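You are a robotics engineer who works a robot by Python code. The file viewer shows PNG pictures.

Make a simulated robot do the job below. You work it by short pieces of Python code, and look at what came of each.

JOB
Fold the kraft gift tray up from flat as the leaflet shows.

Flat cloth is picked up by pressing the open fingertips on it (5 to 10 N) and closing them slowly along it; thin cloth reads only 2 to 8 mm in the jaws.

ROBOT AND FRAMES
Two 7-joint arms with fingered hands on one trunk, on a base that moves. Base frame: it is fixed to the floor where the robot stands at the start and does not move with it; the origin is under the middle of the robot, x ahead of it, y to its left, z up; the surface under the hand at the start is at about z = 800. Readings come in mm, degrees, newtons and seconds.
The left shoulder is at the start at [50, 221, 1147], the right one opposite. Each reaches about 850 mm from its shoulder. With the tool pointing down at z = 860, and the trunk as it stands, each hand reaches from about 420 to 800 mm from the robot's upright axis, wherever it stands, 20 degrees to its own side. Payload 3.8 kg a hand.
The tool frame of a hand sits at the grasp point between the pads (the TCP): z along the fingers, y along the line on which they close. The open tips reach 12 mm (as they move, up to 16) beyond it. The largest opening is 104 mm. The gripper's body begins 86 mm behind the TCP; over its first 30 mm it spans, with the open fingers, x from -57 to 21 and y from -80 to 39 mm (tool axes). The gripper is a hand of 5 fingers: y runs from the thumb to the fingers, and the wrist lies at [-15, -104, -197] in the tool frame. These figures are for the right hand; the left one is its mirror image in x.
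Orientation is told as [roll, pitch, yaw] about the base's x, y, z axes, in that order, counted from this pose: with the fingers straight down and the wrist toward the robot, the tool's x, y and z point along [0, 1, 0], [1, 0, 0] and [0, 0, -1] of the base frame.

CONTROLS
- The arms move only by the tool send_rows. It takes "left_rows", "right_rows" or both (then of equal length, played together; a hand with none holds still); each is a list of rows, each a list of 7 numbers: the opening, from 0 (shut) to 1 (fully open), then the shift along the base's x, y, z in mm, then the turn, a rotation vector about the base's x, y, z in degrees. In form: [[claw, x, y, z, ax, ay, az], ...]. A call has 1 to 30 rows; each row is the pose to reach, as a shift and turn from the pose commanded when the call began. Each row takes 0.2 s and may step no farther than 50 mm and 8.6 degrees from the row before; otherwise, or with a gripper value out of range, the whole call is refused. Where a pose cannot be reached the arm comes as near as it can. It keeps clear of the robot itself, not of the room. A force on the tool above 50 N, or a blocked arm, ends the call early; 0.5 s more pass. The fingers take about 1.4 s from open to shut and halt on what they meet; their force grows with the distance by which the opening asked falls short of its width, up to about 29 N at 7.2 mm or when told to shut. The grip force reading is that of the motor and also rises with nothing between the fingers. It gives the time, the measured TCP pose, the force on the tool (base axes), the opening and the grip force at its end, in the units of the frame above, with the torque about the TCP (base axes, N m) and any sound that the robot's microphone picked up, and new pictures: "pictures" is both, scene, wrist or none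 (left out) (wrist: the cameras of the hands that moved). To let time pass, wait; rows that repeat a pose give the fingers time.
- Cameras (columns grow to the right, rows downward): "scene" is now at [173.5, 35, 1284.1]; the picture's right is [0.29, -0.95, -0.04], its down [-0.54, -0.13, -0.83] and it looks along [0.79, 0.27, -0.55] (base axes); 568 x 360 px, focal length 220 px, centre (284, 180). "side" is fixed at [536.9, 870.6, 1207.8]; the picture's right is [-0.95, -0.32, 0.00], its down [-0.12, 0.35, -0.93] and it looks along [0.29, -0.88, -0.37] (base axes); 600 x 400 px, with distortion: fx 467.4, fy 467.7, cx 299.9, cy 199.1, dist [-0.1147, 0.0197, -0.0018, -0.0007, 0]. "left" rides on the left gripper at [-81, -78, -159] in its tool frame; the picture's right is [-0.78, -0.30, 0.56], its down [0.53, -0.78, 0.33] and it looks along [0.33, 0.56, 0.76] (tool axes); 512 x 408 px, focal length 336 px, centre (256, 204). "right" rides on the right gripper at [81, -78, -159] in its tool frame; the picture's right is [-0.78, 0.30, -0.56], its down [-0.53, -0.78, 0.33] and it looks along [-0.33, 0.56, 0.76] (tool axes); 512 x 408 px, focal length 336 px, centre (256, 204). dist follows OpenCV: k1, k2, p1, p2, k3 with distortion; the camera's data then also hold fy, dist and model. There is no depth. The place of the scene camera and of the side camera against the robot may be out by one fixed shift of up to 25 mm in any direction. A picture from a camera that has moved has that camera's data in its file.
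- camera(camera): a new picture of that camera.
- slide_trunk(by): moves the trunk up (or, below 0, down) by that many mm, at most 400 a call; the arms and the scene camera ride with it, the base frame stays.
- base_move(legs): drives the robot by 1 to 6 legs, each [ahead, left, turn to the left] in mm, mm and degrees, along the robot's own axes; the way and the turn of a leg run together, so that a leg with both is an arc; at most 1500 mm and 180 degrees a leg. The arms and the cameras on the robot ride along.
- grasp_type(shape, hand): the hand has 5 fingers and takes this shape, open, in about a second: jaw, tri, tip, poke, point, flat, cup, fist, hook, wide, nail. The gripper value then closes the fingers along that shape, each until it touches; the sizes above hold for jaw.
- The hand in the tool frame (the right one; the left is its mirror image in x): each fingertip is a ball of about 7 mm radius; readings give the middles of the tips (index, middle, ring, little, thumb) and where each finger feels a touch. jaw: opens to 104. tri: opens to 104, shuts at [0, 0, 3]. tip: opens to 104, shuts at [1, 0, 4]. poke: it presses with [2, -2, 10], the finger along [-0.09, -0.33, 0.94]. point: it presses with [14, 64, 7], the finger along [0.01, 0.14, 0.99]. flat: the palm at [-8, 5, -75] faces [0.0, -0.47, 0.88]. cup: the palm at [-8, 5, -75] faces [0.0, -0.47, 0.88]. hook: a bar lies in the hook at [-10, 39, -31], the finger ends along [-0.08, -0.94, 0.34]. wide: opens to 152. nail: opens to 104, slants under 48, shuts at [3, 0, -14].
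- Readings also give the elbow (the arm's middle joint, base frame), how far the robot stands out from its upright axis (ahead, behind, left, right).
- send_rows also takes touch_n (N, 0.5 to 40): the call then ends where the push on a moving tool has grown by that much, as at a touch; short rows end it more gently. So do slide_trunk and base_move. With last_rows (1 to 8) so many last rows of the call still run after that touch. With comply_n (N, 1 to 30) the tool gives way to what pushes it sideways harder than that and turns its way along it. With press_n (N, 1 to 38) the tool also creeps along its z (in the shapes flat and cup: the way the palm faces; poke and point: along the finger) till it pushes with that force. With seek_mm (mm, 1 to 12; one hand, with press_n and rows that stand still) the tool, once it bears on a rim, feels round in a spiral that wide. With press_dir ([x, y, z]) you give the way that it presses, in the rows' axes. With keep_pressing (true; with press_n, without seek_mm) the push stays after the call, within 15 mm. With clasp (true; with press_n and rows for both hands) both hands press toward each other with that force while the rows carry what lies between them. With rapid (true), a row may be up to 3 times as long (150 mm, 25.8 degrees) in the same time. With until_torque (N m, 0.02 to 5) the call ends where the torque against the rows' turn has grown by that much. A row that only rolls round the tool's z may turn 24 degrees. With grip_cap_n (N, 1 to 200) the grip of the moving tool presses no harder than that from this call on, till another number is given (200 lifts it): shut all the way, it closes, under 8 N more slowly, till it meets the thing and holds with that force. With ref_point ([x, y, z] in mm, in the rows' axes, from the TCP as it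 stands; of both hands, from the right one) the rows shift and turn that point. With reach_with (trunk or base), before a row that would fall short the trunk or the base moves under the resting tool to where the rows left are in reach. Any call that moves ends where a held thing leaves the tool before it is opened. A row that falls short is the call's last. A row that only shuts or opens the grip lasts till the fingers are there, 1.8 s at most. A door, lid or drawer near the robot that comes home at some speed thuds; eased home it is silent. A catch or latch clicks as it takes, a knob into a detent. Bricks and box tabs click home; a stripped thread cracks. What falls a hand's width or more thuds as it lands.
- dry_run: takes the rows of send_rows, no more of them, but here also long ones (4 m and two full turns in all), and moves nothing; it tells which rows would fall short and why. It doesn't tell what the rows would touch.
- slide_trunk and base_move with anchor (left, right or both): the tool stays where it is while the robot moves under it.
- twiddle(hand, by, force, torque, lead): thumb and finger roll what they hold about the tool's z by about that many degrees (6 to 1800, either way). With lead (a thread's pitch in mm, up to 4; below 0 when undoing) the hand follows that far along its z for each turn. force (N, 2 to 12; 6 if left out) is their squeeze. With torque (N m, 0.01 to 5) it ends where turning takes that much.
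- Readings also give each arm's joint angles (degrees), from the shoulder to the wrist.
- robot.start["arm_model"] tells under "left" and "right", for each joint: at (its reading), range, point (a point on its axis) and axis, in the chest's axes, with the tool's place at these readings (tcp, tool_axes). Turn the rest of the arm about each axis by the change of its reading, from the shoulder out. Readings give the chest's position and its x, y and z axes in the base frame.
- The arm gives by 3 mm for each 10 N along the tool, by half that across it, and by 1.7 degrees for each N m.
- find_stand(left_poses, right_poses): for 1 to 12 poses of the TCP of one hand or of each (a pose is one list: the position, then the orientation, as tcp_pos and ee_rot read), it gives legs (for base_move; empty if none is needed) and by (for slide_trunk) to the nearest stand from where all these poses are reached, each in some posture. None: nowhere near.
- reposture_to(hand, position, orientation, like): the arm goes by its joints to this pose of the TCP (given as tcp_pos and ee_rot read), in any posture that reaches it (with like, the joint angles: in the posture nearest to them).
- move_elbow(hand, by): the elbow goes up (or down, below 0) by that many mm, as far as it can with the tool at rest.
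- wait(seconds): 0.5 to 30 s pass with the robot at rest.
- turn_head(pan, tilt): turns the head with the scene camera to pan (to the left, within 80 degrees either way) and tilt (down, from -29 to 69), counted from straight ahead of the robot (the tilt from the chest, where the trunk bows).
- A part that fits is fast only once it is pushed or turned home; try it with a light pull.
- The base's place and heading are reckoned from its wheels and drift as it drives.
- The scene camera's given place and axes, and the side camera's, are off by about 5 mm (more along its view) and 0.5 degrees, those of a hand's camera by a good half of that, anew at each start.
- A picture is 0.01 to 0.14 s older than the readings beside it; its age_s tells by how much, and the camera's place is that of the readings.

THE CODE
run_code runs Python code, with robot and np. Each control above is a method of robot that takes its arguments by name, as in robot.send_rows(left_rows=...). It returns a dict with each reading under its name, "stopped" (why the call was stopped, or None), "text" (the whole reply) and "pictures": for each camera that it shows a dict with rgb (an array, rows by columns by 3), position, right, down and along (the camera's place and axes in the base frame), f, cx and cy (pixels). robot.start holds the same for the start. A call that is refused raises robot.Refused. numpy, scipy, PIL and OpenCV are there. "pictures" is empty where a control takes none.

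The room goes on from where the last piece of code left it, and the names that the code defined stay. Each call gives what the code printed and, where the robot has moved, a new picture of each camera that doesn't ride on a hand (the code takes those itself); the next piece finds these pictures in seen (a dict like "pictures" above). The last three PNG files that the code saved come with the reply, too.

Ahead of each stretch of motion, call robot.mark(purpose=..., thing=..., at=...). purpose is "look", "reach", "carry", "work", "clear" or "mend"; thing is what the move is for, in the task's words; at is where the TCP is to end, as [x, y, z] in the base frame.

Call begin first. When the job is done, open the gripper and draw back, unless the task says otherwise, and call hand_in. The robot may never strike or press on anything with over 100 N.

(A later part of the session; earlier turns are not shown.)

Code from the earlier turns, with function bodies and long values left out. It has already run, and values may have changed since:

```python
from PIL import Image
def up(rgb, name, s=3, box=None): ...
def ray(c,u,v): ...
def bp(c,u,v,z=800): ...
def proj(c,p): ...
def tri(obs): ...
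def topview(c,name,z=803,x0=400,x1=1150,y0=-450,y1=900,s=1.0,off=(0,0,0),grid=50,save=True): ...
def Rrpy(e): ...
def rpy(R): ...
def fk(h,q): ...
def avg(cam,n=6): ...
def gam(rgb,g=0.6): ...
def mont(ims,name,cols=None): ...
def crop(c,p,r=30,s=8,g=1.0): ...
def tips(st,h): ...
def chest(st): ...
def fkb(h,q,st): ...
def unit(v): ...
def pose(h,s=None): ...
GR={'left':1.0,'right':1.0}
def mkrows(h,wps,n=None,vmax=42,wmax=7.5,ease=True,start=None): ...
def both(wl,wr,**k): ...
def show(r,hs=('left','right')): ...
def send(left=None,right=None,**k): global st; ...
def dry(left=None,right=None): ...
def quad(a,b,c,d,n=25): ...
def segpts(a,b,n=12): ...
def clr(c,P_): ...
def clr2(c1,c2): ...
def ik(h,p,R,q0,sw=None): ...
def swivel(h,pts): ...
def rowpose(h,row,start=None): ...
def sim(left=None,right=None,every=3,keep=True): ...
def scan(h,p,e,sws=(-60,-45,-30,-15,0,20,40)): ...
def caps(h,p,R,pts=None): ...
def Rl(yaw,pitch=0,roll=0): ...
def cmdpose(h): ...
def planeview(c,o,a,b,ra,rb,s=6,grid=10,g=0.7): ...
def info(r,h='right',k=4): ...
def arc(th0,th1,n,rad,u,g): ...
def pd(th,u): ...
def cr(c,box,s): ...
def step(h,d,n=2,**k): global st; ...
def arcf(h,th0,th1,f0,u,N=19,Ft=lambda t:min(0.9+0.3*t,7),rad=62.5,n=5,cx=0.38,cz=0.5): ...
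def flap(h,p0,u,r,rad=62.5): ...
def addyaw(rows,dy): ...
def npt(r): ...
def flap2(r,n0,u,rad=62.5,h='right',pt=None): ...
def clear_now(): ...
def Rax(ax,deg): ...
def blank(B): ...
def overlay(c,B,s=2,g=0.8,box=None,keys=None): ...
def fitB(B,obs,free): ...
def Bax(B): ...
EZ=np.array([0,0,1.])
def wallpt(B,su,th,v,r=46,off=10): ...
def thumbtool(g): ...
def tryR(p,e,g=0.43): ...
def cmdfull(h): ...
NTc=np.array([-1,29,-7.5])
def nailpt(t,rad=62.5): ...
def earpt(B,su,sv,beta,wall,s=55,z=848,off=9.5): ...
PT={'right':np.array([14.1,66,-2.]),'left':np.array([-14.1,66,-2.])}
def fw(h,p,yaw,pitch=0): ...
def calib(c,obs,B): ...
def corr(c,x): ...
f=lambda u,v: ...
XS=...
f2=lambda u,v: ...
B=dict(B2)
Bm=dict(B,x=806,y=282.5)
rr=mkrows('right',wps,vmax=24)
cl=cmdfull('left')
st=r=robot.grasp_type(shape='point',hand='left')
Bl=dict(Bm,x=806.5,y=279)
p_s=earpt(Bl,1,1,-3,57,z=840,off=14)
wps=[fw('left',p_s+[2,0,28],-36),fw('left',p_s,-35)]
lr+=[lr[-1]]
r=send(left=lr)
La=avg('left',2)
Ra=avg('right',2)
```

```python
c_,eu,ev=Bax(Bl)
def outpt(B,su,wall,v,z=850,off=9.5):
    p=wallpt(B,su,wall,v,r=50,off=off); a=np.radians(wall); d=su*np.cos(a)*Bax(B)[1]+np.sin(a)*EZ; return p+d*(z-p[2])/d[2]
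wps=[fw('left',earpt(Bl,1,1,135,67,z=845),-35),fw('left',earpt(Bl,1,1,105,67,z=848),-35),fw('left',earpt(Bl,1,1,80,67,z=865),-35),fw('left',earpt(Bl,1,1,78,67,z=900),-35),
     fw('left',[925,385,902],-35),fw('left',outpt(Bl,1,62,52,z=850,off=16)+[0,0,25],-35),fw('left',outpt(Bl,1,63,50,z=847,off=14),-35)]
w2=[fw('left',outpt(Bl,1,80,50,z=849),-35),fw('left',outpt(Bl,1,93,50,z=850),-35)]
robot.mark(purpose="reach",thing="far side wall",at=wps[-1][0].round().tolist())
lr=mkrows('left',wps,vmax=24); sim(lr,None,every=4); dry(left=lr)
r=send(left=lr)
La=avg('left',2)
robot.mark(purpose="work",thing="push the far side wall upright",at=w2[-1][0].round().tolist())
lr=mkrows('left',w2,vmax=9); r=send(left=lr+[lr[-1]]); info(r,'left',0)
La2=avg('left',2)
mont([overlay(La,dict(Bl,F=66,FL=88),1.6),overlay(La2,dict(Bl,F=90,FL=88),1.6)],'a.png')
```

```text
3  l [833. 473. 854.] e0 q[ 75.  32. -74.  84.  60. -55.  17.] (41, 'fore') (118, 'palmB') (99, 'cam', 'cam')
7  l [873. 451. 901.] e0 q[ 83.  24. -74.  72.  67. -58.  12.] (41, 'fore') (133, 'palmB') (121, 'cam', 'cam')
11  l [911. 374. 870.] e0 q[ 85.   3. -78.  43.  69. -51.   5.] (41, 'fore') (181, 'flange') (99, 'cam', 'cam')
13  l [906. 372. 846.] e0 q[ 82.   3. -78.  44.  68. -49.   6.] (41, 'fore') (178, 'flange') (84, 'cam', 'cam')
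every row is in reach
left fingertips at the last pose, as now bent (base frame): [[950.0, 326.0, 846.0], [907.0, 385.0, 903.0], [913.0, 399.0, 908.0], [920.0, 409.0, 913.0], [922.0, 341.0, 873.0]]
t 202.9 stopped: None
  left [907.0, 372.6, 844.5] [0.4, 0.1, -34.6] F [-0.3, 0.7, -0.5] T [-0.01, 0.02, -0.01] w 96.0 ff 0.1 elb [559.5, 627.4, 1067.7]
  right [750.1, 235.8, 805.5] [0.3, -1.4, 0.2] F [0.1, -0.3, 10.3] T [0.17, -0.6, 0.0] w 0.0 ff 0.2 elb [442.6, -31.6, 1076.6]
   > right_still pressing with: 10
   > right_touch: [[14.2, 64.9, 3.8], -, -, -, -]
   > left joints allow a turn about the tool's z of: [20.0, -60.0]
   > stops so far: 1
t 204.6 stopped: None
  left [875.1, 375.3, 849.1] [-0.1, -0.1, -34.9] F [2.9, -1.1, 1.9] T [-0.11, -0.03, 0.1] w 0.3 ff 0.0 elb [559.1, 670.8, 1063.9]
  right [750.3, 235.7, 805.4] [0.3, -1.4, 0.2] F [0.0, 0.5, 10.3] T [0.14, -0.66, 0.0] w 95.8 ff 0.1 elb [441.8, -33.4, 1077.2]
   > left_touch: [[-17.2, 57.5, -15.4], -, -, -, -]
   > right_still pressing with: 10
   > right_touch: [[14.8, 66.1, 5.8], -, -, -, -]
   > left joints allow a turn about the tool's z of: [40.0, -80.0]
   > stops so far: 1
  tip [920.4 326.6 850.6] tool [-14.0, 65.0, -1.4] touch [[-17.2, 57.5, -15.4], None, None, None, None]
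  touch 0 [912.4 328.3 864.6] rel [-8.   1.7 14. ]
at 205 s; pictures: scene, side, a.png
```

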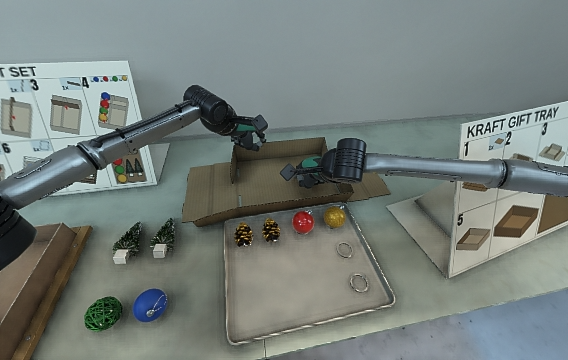

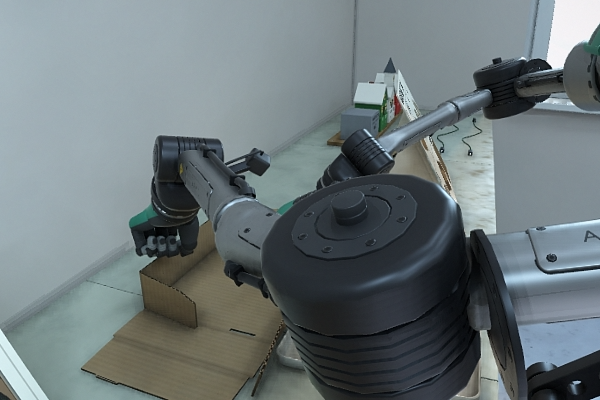

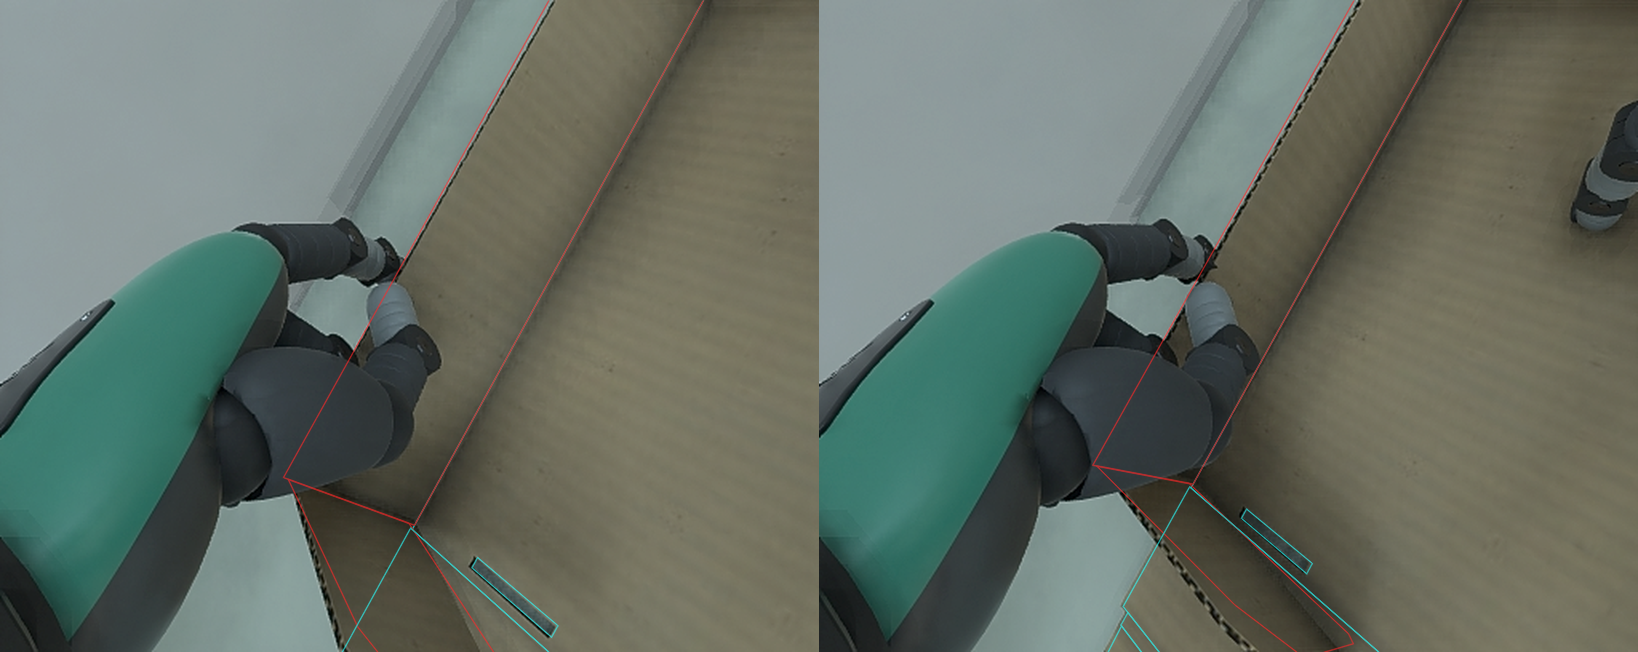

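```python
p_s=earpt(Bl,-1,1,-15,72,z=846,off=14); print(p_s)
wps=[fw('left',outpt(Bl,1,76,50,z=853,off=13),-35),fw('left',outpt(Bl,1,74,52,z=853,off=14)+[0,4,40],-35),fw('left',[860,400,905],-35),fw('left',[740,455,900],-35),fw('left',p_s+[4,0,36],-35),fw('left',p_s+[0,0,8],-35)]
robot.mark(purpose="reach",thing="near left ear",at=wps[-1][0].round().tolist())
lr=mkrows('left',wps,vmax=32); sim(lr,None,every=4); dry(left=lr)
r=send(left=lr)
La=avg('left',2)
Image.fromarray(overlay(La,dict(Bl,N=73,NL=-10,F=76,FL=84),2)).save('a.png')
```

```text
[664.3 470.8 846. ]
3  l [884. 394. 898.] e0 q[ 84.  13. -76.  62.  65. -57.  13.] (41, 'fore') (181, 'palmB') (98, 'cam', 'cam')
7  l [772. 472. 903.] e0 q[ 76.  40. -71. 103.  59. -64.  27.] (41, 'fore') (169, 'fing') (106, 'cam', 'cam')
11  l [649. 514. 892.] e0 q[ 61.  58. -63. 132.  52. -67.  36.] (41, 'fore') (210, 'fing') (139, 'palmA', 'cam')
14  l [620. 518. 853.] e0 q[ 53.  61. -64. 136.  43. -63.  38.] (41, 'fore') (218, 'fing') (151, 'palmA', 'cam')
every row is in reach
left fingertips at the last pose, as now bent (base frame): [[665.0, 468.0, 855.0], [620.0, 529.0, 912.0], [626.0, 543.0, 917.0], [633.0, 553.0, 922.0], [635.0, 484.0, 882.0]]
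t 208.6 stopped: None
  left [622.3, 515.6, 854.6] [-0.1, 0.0, -35.0] F [-0.5, -0.3, -0.1] T [-0.01, -0.01, 0.02] w 0.3 ff 0.0 elb [417.3, 893.5, 1077.5]
  right [749.4, 235.5, 804.9] [0.4, -1.2, 0.3] F [1.5, 0.7, 9.6] T [0.16, -0.59, -0.02] w 95.8 ff 0.0 elb [443.5, -31.2, 1074.6]
   > right_still pressing with: 10
   > right_touch: [[15.7, 67.1, 3.6], -, -, -, -]
   > left joints allow a turn about the tool's z of: [210.0, -120.0]
   > stops so far: 1
at 209 s; pictures: scene, side, a.png
```

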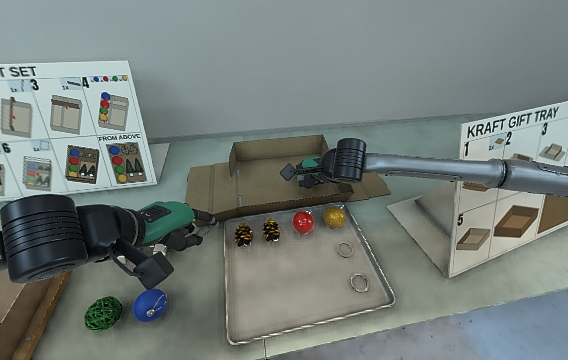

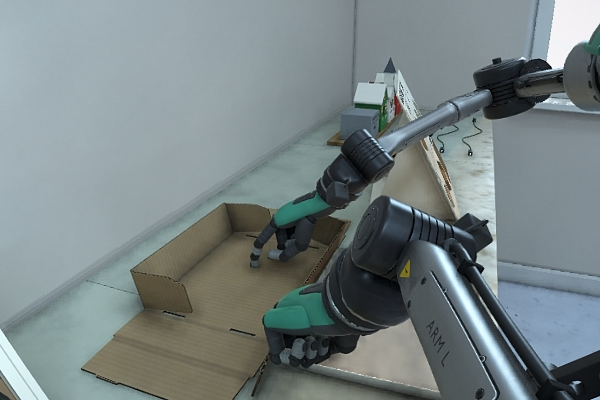

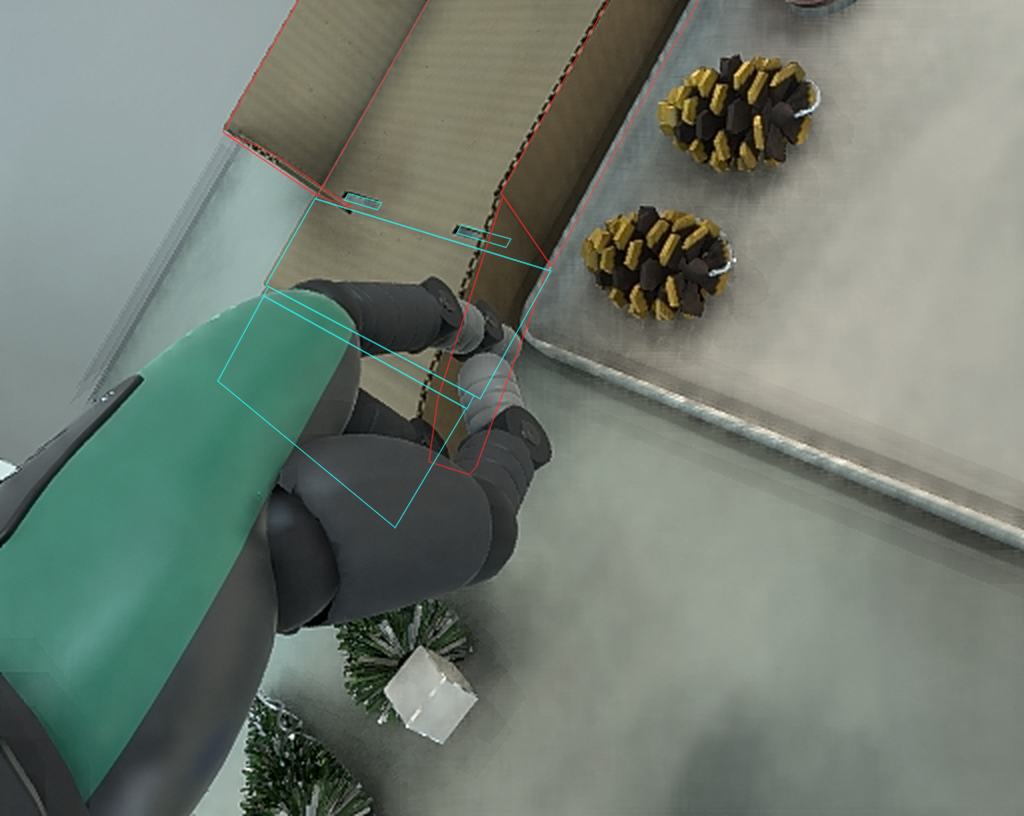

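```python
wps=[fw('left',p_s+[3,0,0],-35)]
for be,wl_,z_,yw in ((12,82,846,-35),(40,84,847,-36),(70,81,847,-38),(100,77,847,-40),(125,73,846,-42),(145,69,845,-44),(160,66,844,-45)):
    wps.append(fw('left',earpt(Bl,-1,1,be,wl_,z=z_),yw))
robot.mark(purpose="work",thing="fold the near left ear in",at=wps[-1][0].round().tolist())
lr=mkrows('left',wps,vmax=16); lr+=[lr[-1]]; sim(lr,None); dry(left=lr)
r=send(left=lr); info(r,'left',0)
La=avg('left',2)
Image.fromarray(overlay(La,dict(Bl,N=66,NL=160,F=76,FL=84),2)).save('a.png')
```

```text
2  l [642. 522. 845.] e0 q[ 68.  62. -80. 131.  46. -57.  41.] (41, 'fore') (196, 'fing') (154, 'palmA', 'cam')
5  l [690. 515. 846.] e0 q[ 72.  56. -80. 121.  52. -55.  34.] (41, 'fore') (165, 'fing') (145, 'cam', 'cam')
8  l [713. 475. 846.] e0 q[ 76.  47. -84. 113.  54. -54.  32.] (41, 'fore') (182, 'fing') (106, 'cam', 'cam')
11  l [695. 434. 844.] e0 q[ 78.  42. -87. 113.  53. -54.  34.] (41, 'fore') (223, 'palmB') (74, 'palmA', 'cam')
14  l [682. 426. 843.] e0 q[ 78.  42. -88. 115.  52. -55.  36.] (41, 'fore') (236, 'palmB') (64, 'palmA', 'cam')
every row is in reach
left fingertips at the last pose, as now bent (base frame): [[713.0, 373.0, 843.0], [682.0, 438.0, 900.0], [690.0, 451.0, 905.0], [699.0, 460.0, 910.0], [689.0, 392.0, 870.0]]
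t 212.1 stopped: None
  left [678.9, 427.4, 846.0] [0.2, 0.0, -45.0] F [1.2, 0.4, -0.5] T [-0.02, 0.02, 0.03] w 0.3 ff 0.0 elb [490.7, 817.2, 1049.4]
  right [749.3, 235.3, 805.2] [0.3, -1.5, 0.4] F [0.0, 0.2, 11.8] T [0.15, -0.66, -0.01] w 95.8 ff 0.1 elb [443.9, -29.6, 1075.5]
   > left_touch: [[-18.8, 58.6, 1.9], -, -, -, -]
   > right_still pressing with: 10
   > right_touch: [[15.2, 66.2, 4.6], -, -, -, -]
   > left joints allow a turn about the tool's z of: [190.0, -140.0]
   > stops so far: 1
  tip [713.7 372.5 846. ] tool [-14.2, 63.4, 0.0] touch [[-18.8, 58.6, 1.9], None, None, None, None]
  touch 0 [707.  372.7 844. ] rel [-6.6  0.1 -1.9]
at 212 s; pictures: scene, side, a.png
```

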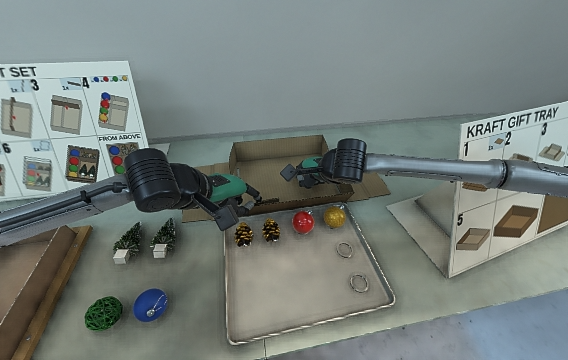

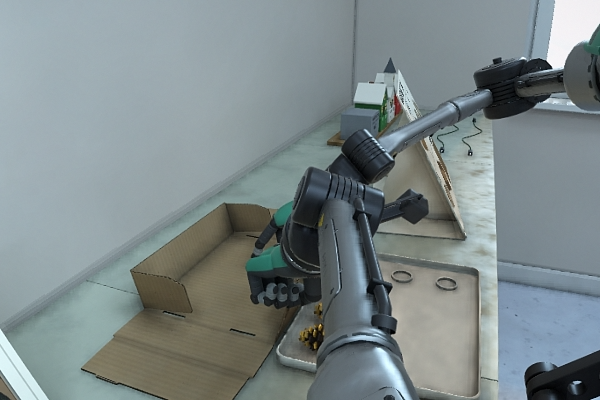

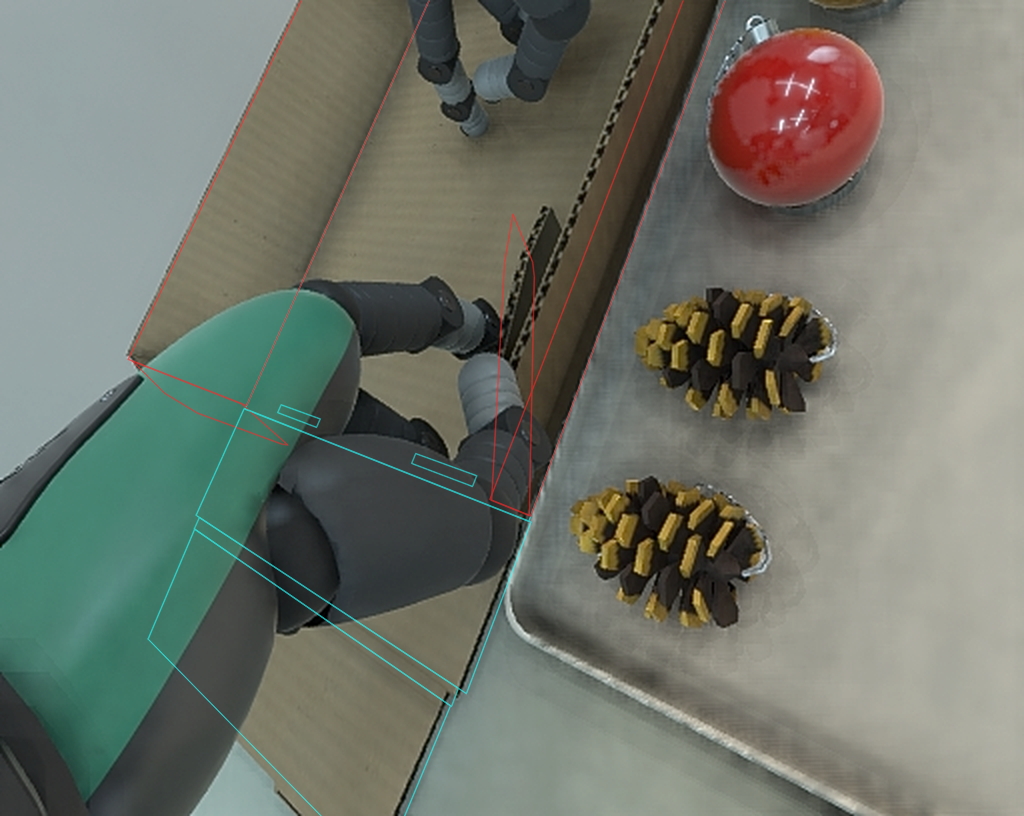

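```python
print(st['text'])
cs=avg('scene'); cd=avg('side'); cl=avg('left'); cr=avg('right')
up(cs['rgb'],'s.png',3.2,box=(130,60,460,330))
up(cd['rgb'],'d.png',4,box=(130,100,430,330))
mont([np.array(Image.fromarray(cl['rgb']).resize((768,612))),np.array(Image.fromarray(cr['rgb']).resize((768,612)))],'w.png')
```

```text
time: 212.1
left_tcp_pos: [678.9, 427.4, 846.0]
left_ee_rot: [0.2, 0.0, -45.0]
left_force: [1.2, 0.4, -0.5]
left_wrist_torque: [-0.02, 0.02, 0.03]
left_grip_width: 0.3
left_finger_force: 0.0
left_shape: point
left_fingertips: [[-14.2, 63.4, 0.0], [9.6, -7.5, -57.2], [25.2, -9.7, -61.5], [37.3, -10.6, -66.5], [-18.1, 31.1, -27.3]]
left_touch: [[-18.8, 58.6, 1.9], -, -, -, -]
left_joint angles: [72.6, 41.6, -81.5, 116.1, 50.0, -58.3, 33.1]
left_elbow: [490.7, 817.2, 1049.4]
right_tcp_pos: [749.3, 235.3, 805.2]
right_ee_rot: [0.3, -1.5, 0.4]
right_force: [0.0, 0.2, 11.8]
right_still pressing with: 10
right_wrist_torque: [0.15, -0.66, -0.01]
right_grip_width: 95.8
right_finger_force: 0.1
right_shape: point
right_fingertips: [[14.2, 62.7, 0.0], [-9.3, -6.8, -58.0], [-24.7, -9.6, -62.6], [-37.2, -9.8, -68.2], [16.5, 31.3, -26.6]]
right_touch: [[15.2, 66.2, 4.6], -, -, -, -]
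right_joint angles: [74.4, 58.5, -88.1, 113.1, -145.2, 59.9, -110.0]
right_elbow: [443.9, -29.6, 1075.5]
left joints allow a turn about the tool's z of: [190.0, -140.0]
trunk travel left (down, up): [-226.0, 230.0]
robot x, y, heading: [226.5, 417.5, 0.6]
stands out: [593.0, 359.0, 457.0, 521.0]
chest position: [236.7, 420.8, 1153.3]
chest axes: [[0.9903, 0.0056, -0.1389], [-0.0057, 1.0, -0.0003], [0.1389, 0.0011, 0.9903]]
head pan, tilt: [-13.9, 38.1]
stops so far: 1
at 212 s; pictures: s.png, d.png, w.png
```

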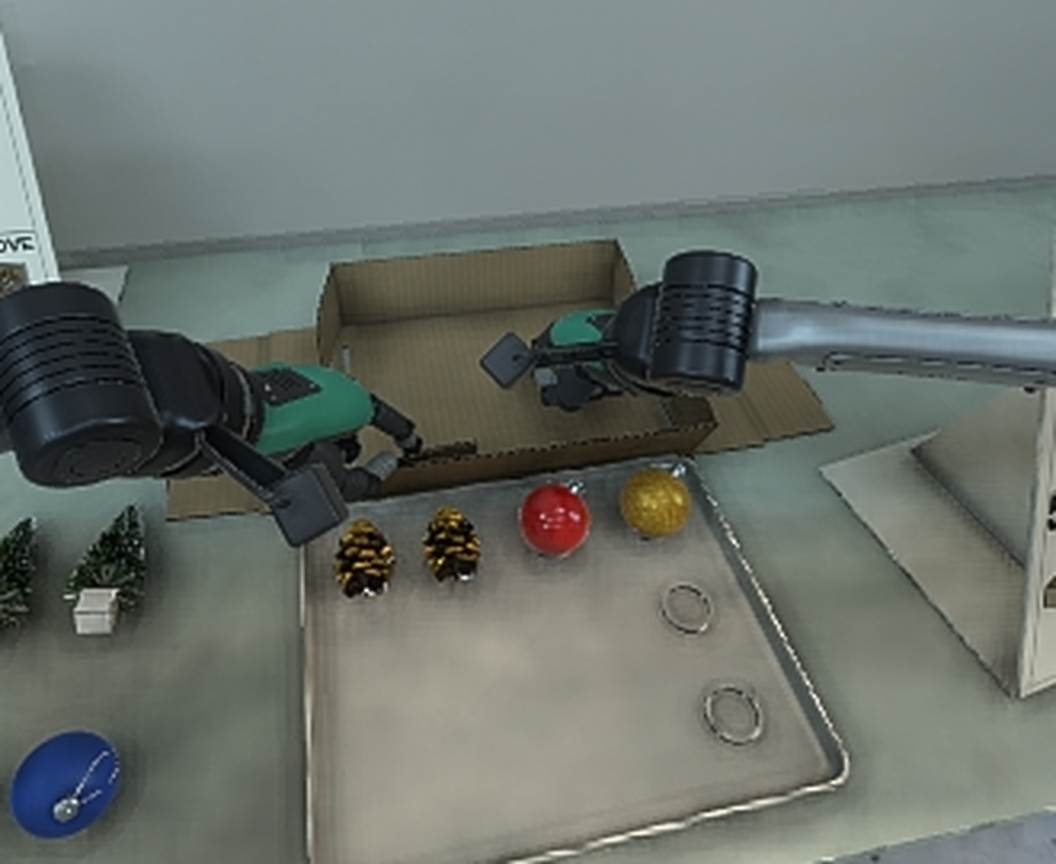

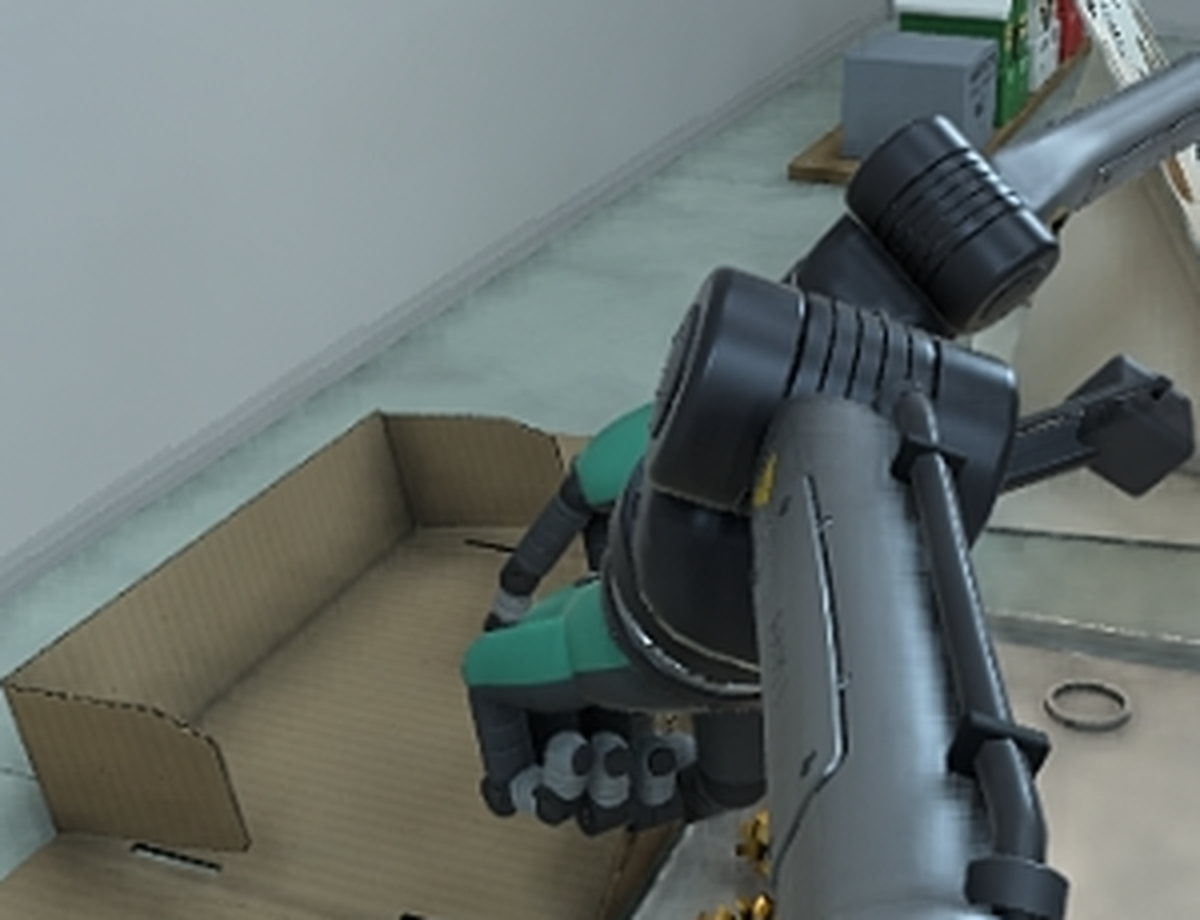

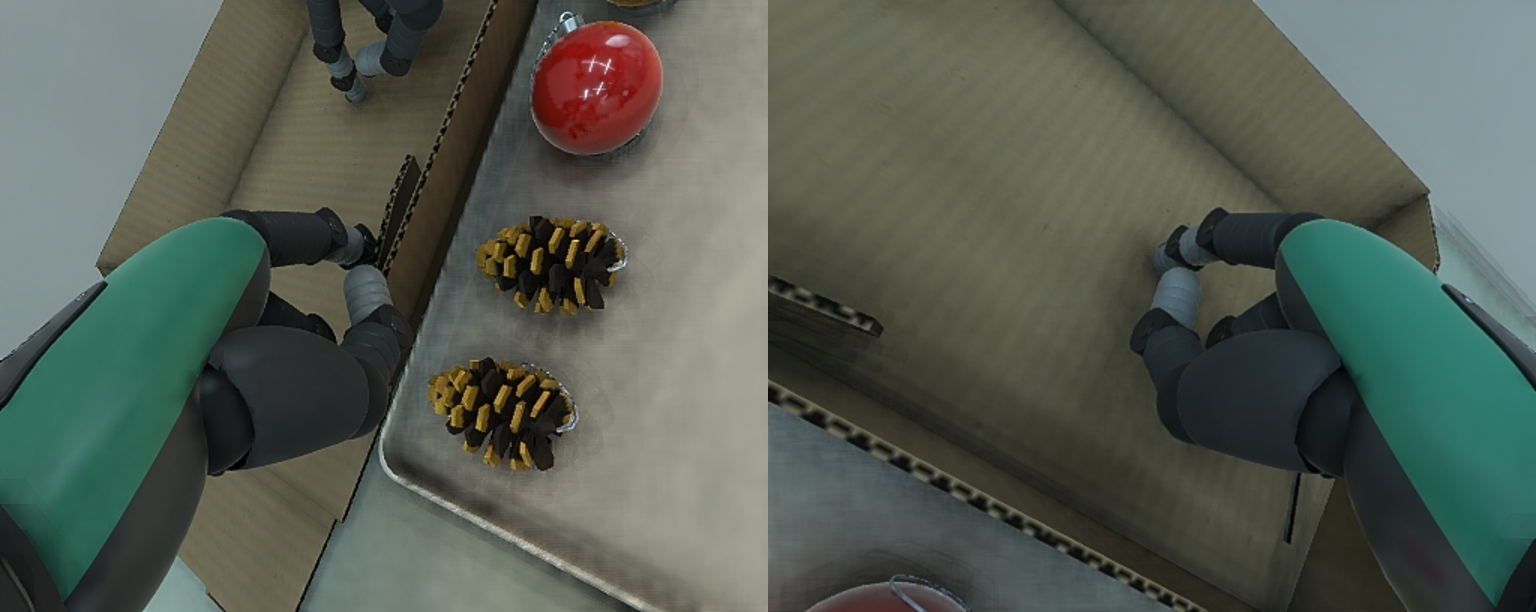

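```python
wp=[fw('left',earpt(Bl,-1,1,140,74,s=50,z=849),-47),
    fw('left',earpt(Bl,-1,1,108,74,s=50,z=855),-52),
    fw('left',earpt(Bl,-1,1,80,74,s=50,z=872),-58),
    fw('left',np.array([765,465,915.]),-68)]
for w in wp: print(w[0].round(), (w[0]+w[1]@PT['left']).round())
lr=mkrows('left',wp,vmax=18,wmax=5)
print(len(lr)); sim(lr,None); dry(lr,None)
```

```text
[700. 443. 848.] [733. 387. 849.]
[716. 471. 854.] [744. 413. 855.]
[714. 498. 871.] [736. 437. 872.]
[754. 528. 914.] [765. 465. 915.]
11
2  l [706. 449. 849.] e0 q[ 72.  44. -78. 111.  58. -56.  21.] (41, 'fore') (208, 'palmB') (90, 'palmA', 'cam')
5  l [715. 495. 869.] e0 q[ 71.  50. -72. 109.  74. -55.  -1.] (41, 'fore') (184, 'palmB') (130, 'palmA', 'cam')
8  l [737. 523. 902.] e0 q[ 75.  50. -70. 102.  88. -60. -20.] (41, 'fore') (169, 'palmB') (154, 'fing', 'cam')
10  l [754. 528. 914.] e0 q[ 78.  48. -70.  97.  93. -62. -26.] (41, 'fore') (160, 'palmB') (163, 'fing', 'cam')
every row is in reach
left fingertips at the last pose, as now bent (base frame): [[765.0, 464.0, 911.0], [761.0, 538.0, 968.0], [774.0, 546.0, 973.0], [785.0, 551.0, 978.0], [749.0, 492.0, 938.0]]
at 212 s; pictures: scene, side
```

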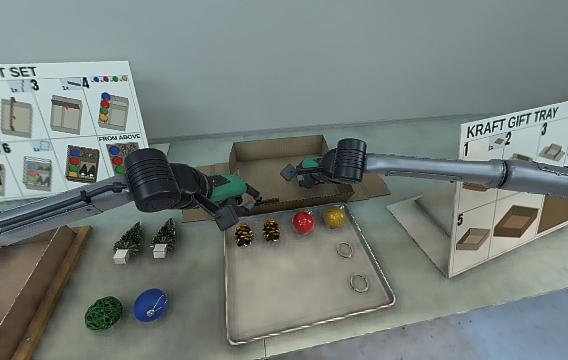

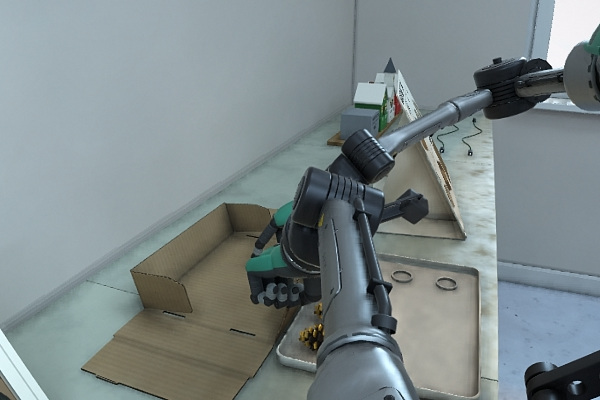

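```python
robot.mark(purpose='clear',thing='near-left ear of the gift tray',at=[754,528,914])
r=send(lr,None)
cs=avg('scene'); cd=avg('side'); cl=avg('left'); cr=avg('right')
B=dict(Bl); B.update(N=74,F=76,FR=97,FL=84,NR=97,NL=90)
cdc=corr(cd,XS)
Image.fromarray(overlay(cs,B,4,box=(160,110,410,260))).save('s.png')
Image.fromarray(overlay(cdc,B,3.5,box=(60,180,380,400))).save('d.png')
Image.fromarray(overlay(cl,B,2)).save('w.png')
```

```text
t 214.7 stopped: None
  left [754.2, 525.8, 911.0] [-0.1, 0.1, -68.0] F [0.7, -0.3, -0.4] T [0.03, 0.0, 0.01] w 96.1 ff 0.1 elb [483.0, 844.0, 1092.7]
  right [749.6, 235.7, 805.0] [0.2, -1.2, 0.4] F [1.1, -0.1, 9.3] T [0.12, -0.65, 0.0] w 95.8 ff 0.1 elb [441.5, -31.2, 1078.7]
   > right_still pressing with: 10
   > right_touch: [[16.0, 67.3, 4.8], -, -, -, -]
   > left joints allow a turn about the tool's z of: [140.0, -190.0]
   > stops so far: 1
at 215 s; pictures: scene, side, s.png, d.png, w.png
```

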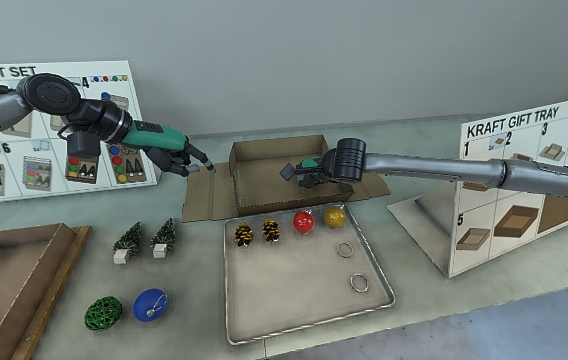

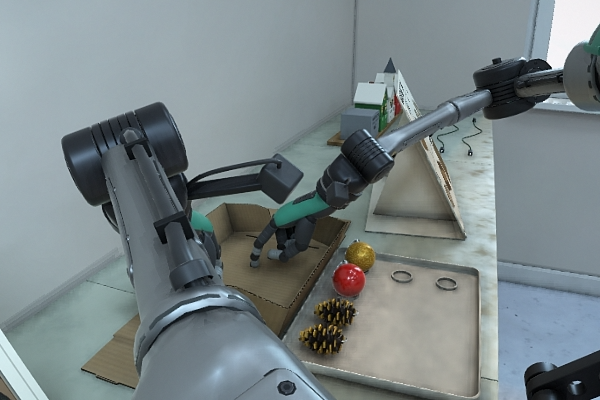

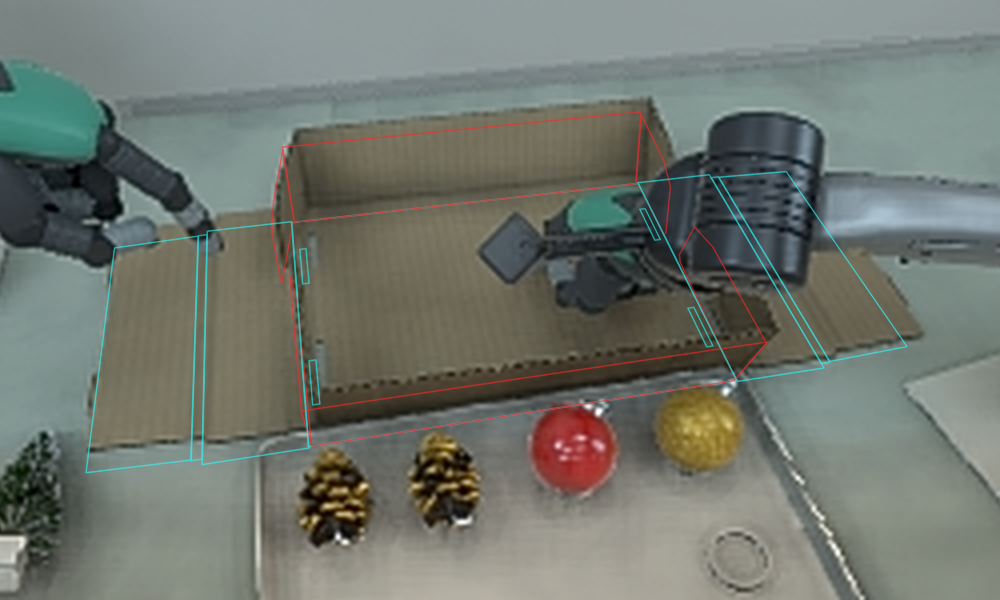

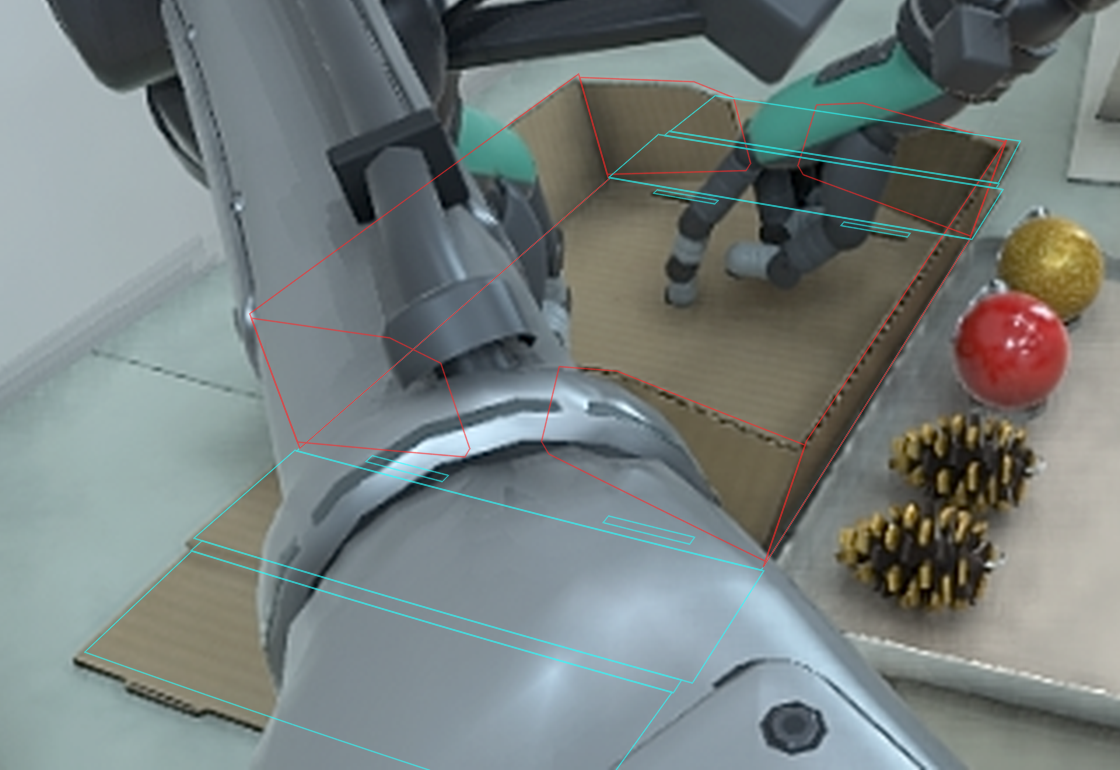

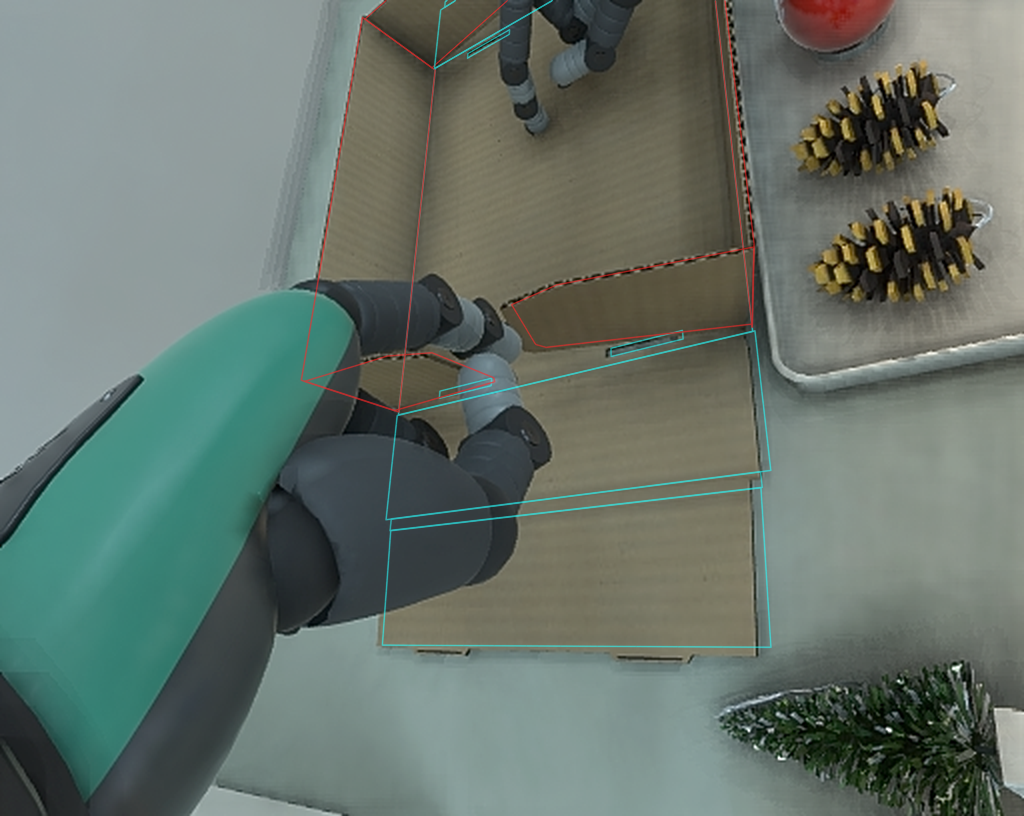

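```python
im=planeview(cl,(0,0,802),(0,-1,0),(-1,0,0),(-580,-380),(-940,-680),s=4,grid=20)
Image.fromarray(im).save('w.png')
up(gam(cl['rgb'],0.8),'d.png',5,box=(240,90,400,200))
for uv in [(378,651),(757,656),(418,651),(468,653),(620,659),(690,660),(607,352),(682,334),(752,330),(762,470),(753,478)]:
    print(uv,bp(cl,uv[0]/2,uv[1]/2,802).round(1))
print(NTc)
```

```text
(378, 651) [913.3 549.2 802. ]
(757, 656) [721.3 554.4 802. ]
(418, 651) [886.  549.7 802. ]
(468, 653) [854.8 551.2 802. ]
(620, 659) [776.5 554.8 802. ]
(690, 660) [746.9 555.5 802. ]
(607, 352) [775.9 413.1 802. ]
(682, 334) [737.7 414.4 802. ]
(752, 330) [706.8 421.7 802. ]
(762, 470) [710.6 484.6 802. ]
(753, 478) [714.5 487.3 802. ]
[-1.  29.  -7.5]
at 215 s; pictures: w.png, d.png
```

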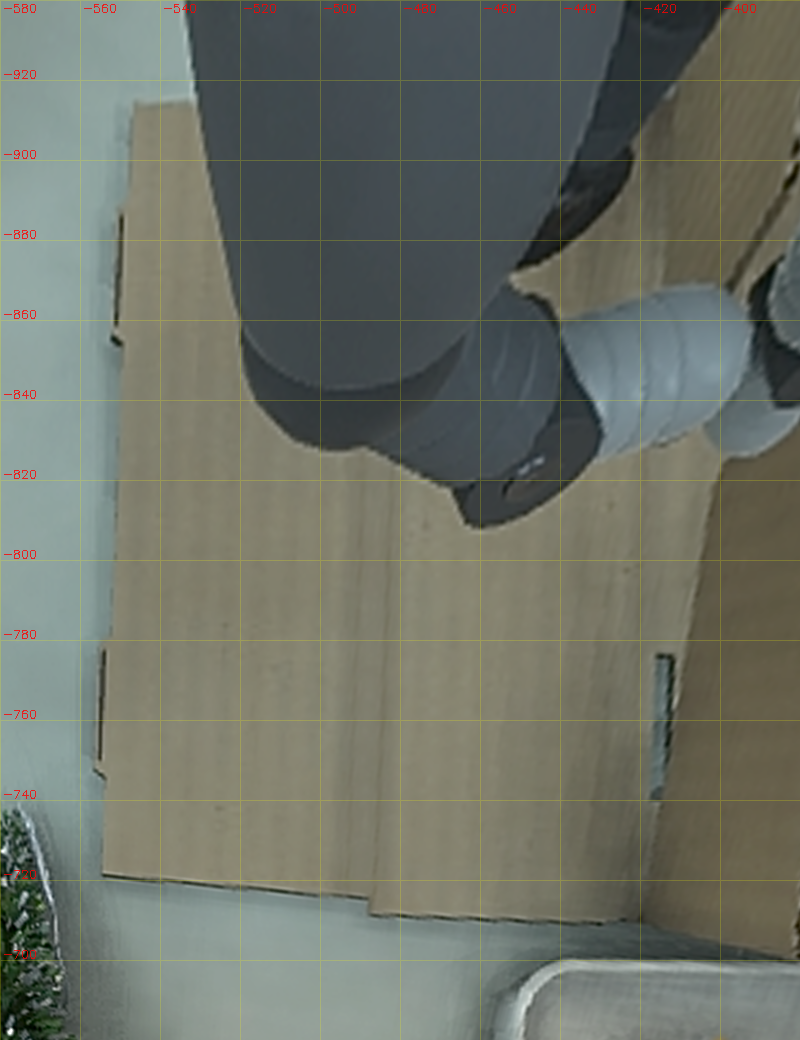

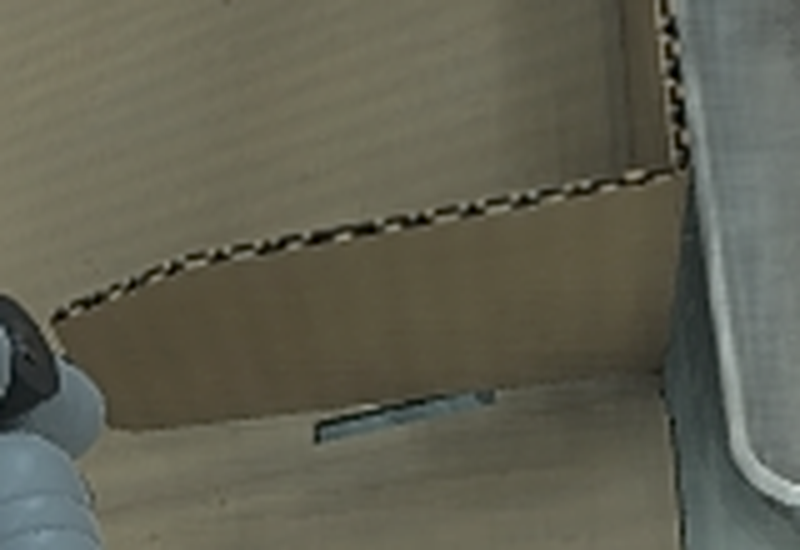

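```python
robot.mark(purpose='work',thing='hold the floor of the gift tray down',at=[750,236,805])
r=send(None,[[GR['right'],0,0,0,0,0,0]]*3,press_n=20,press_dir=[0,0,-1],keep_pressing=True)
RL=Rrpy([0,-7,-91.5]); NTl=np.array([-1,-27,-6.])
nail0=np.array([817.2,559.0,0]); 
pT=nail0-RL@NTl; pT[2]=803
robot.mark(purpose='reach',thing='left end flap of the gift tray',at=[round(pT[0]),round(pT[1]),797])
st=robot.grasp_type(shape='nail',hand='left'); GR['left']=1.0; show(st)
lr=mkrows('left',[(pT+[-12,2,45],Rrpy([0,-6,-88]),0.5),(pT,RL,0.43)],vmax=30)
print(pT,len(lr)); sim(lr,None); dry(lr,None)
```

```text
t 215.8 stopped: None
  left [752.7, 526.4, 911.7] [0.0, 0.1, -68.0] F [-0.3, 0.1, 0.5] T [0.01, 0.05, -0.02] w 96.1 ff 0.1 elb [483.0, 844.0, 1092.7]
  right [750.7, 235.5, 804.8] [0.7, -2.5, 0.4] F [-2.8, -0.4, 18.2] T [0.25, -1.19, -0.03] w 0.1 ff 0.1 elb [441.4, -33.9, 1076.3]
   > left_mean force: [0.06, -0.01, -0.01]
   > right_mean force: [-2.11, -0.66, 15.88]
   > right_still pressing with: 20
   > right_touch: [[14.8, 65.9, 5.0], -, -, -, -]
   > right joints allow a turn about the tool's z of: [310.0, -40.0]
   > stops so far: 1
t 216.7 stopped: None
  left [752.9, 526.5, 911.8] [0.0, 0.1, -68.0] F [0.4, 0.1, 0.1] T [0.0, 0.01, -0.04] w 97.8 ff 0.1 elb [483.0, 844.0, 1092.7]
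  right [750.9, 235.4, 804.6] [0.6, -2.6, 0.3] F [-3.9, -1.7, 19.2] T [0.3, -1.23, -0.04] w 95.9 ff 0.1 elb [441.7, -32.8, 1074.1]
   > right_still pressing with: 20
   > right_touch: [[15.5, 65.7, 4.9], -, -, -, -]
   > stops so far: 1
[817.5 531.5 803. ] 8
2  l [782. 532. 887.] e0 q[ 81.  43. -76.  82. 108. -61. -51.] (42, 'fore') (121, 'thumb') (179, 'fing', 'cam')
5  l [812. 533. 830.] e0 q[ 78.  32. -78.  59. 117. -67. -76.] (42, 'fore') (61, 'thumb') (211, 'fing', 'cam')
7  l [817. 531. 803.] e0 q[ 77.  28. -79.  52. 119. -68. -82.] (42, 'fore') (45, 'thumb') (212, 'fing', 'fing')
every row is in reach
left fingertips at the last pose, as now bent (base frame): [[816.0, 478.0, 805.0], [828.0, 542.0, 849.0], [845.0, 547.0, 858.0], [856.0, 548.0, 864.0], [820.0, 591.0, 793.0]]
at 217 s; pictures: scene, side
```

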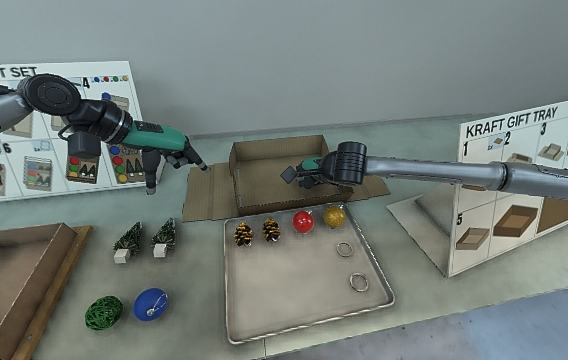

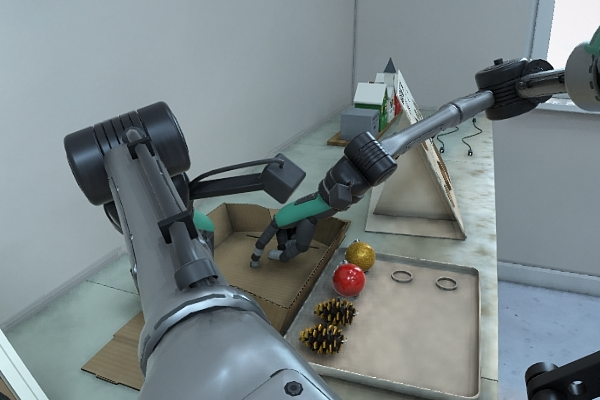

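```python
r=send(lr,None); info(r,'left',4); info(r,'left',0)
cl=avg('left'); Image.fromarray(overlay(cl,B,2)).save('w.png')
cs=avg('scene'); up(cs['rgb'],'s.png',4,box=(80,80,330,280))
```

```text
t 219.7 stopped: None
  left [817.9, 533.3, 801.1] [-0.2, -6.9, -91.5] F [0.9, -0.3, -0.3] T [0.02, 0.0, 0.0] w 44.2 ff 0.1 elb [524.9, 749.5, 1039.8]
  right [751.4, 235.8, 803.5] [0.6, -2.6, 0.5] F [-6.2, -1.7, 19.3] T [0.28, -1.27, 0.0] w 95.9 ff 0.0 elb [441.7, -32.8, 1074.1]
   > right_still pressing with: 20
   > right_touch: [[16.1, 67.9, 5.0], -, -, -, -]
   > left joints allow a turn about the tool's z of: [20.0, -200.0]
   > stops so far: 1
  tip [818.4 565.1 812.8] tool [-0.4, -30.2, -15.4] touch None
  tip [815.8 506.4 818.5] tool [-1.4, 28.8, -14.0] touch None
at 220 s; pictures: scene, side, w.png, s.png
```

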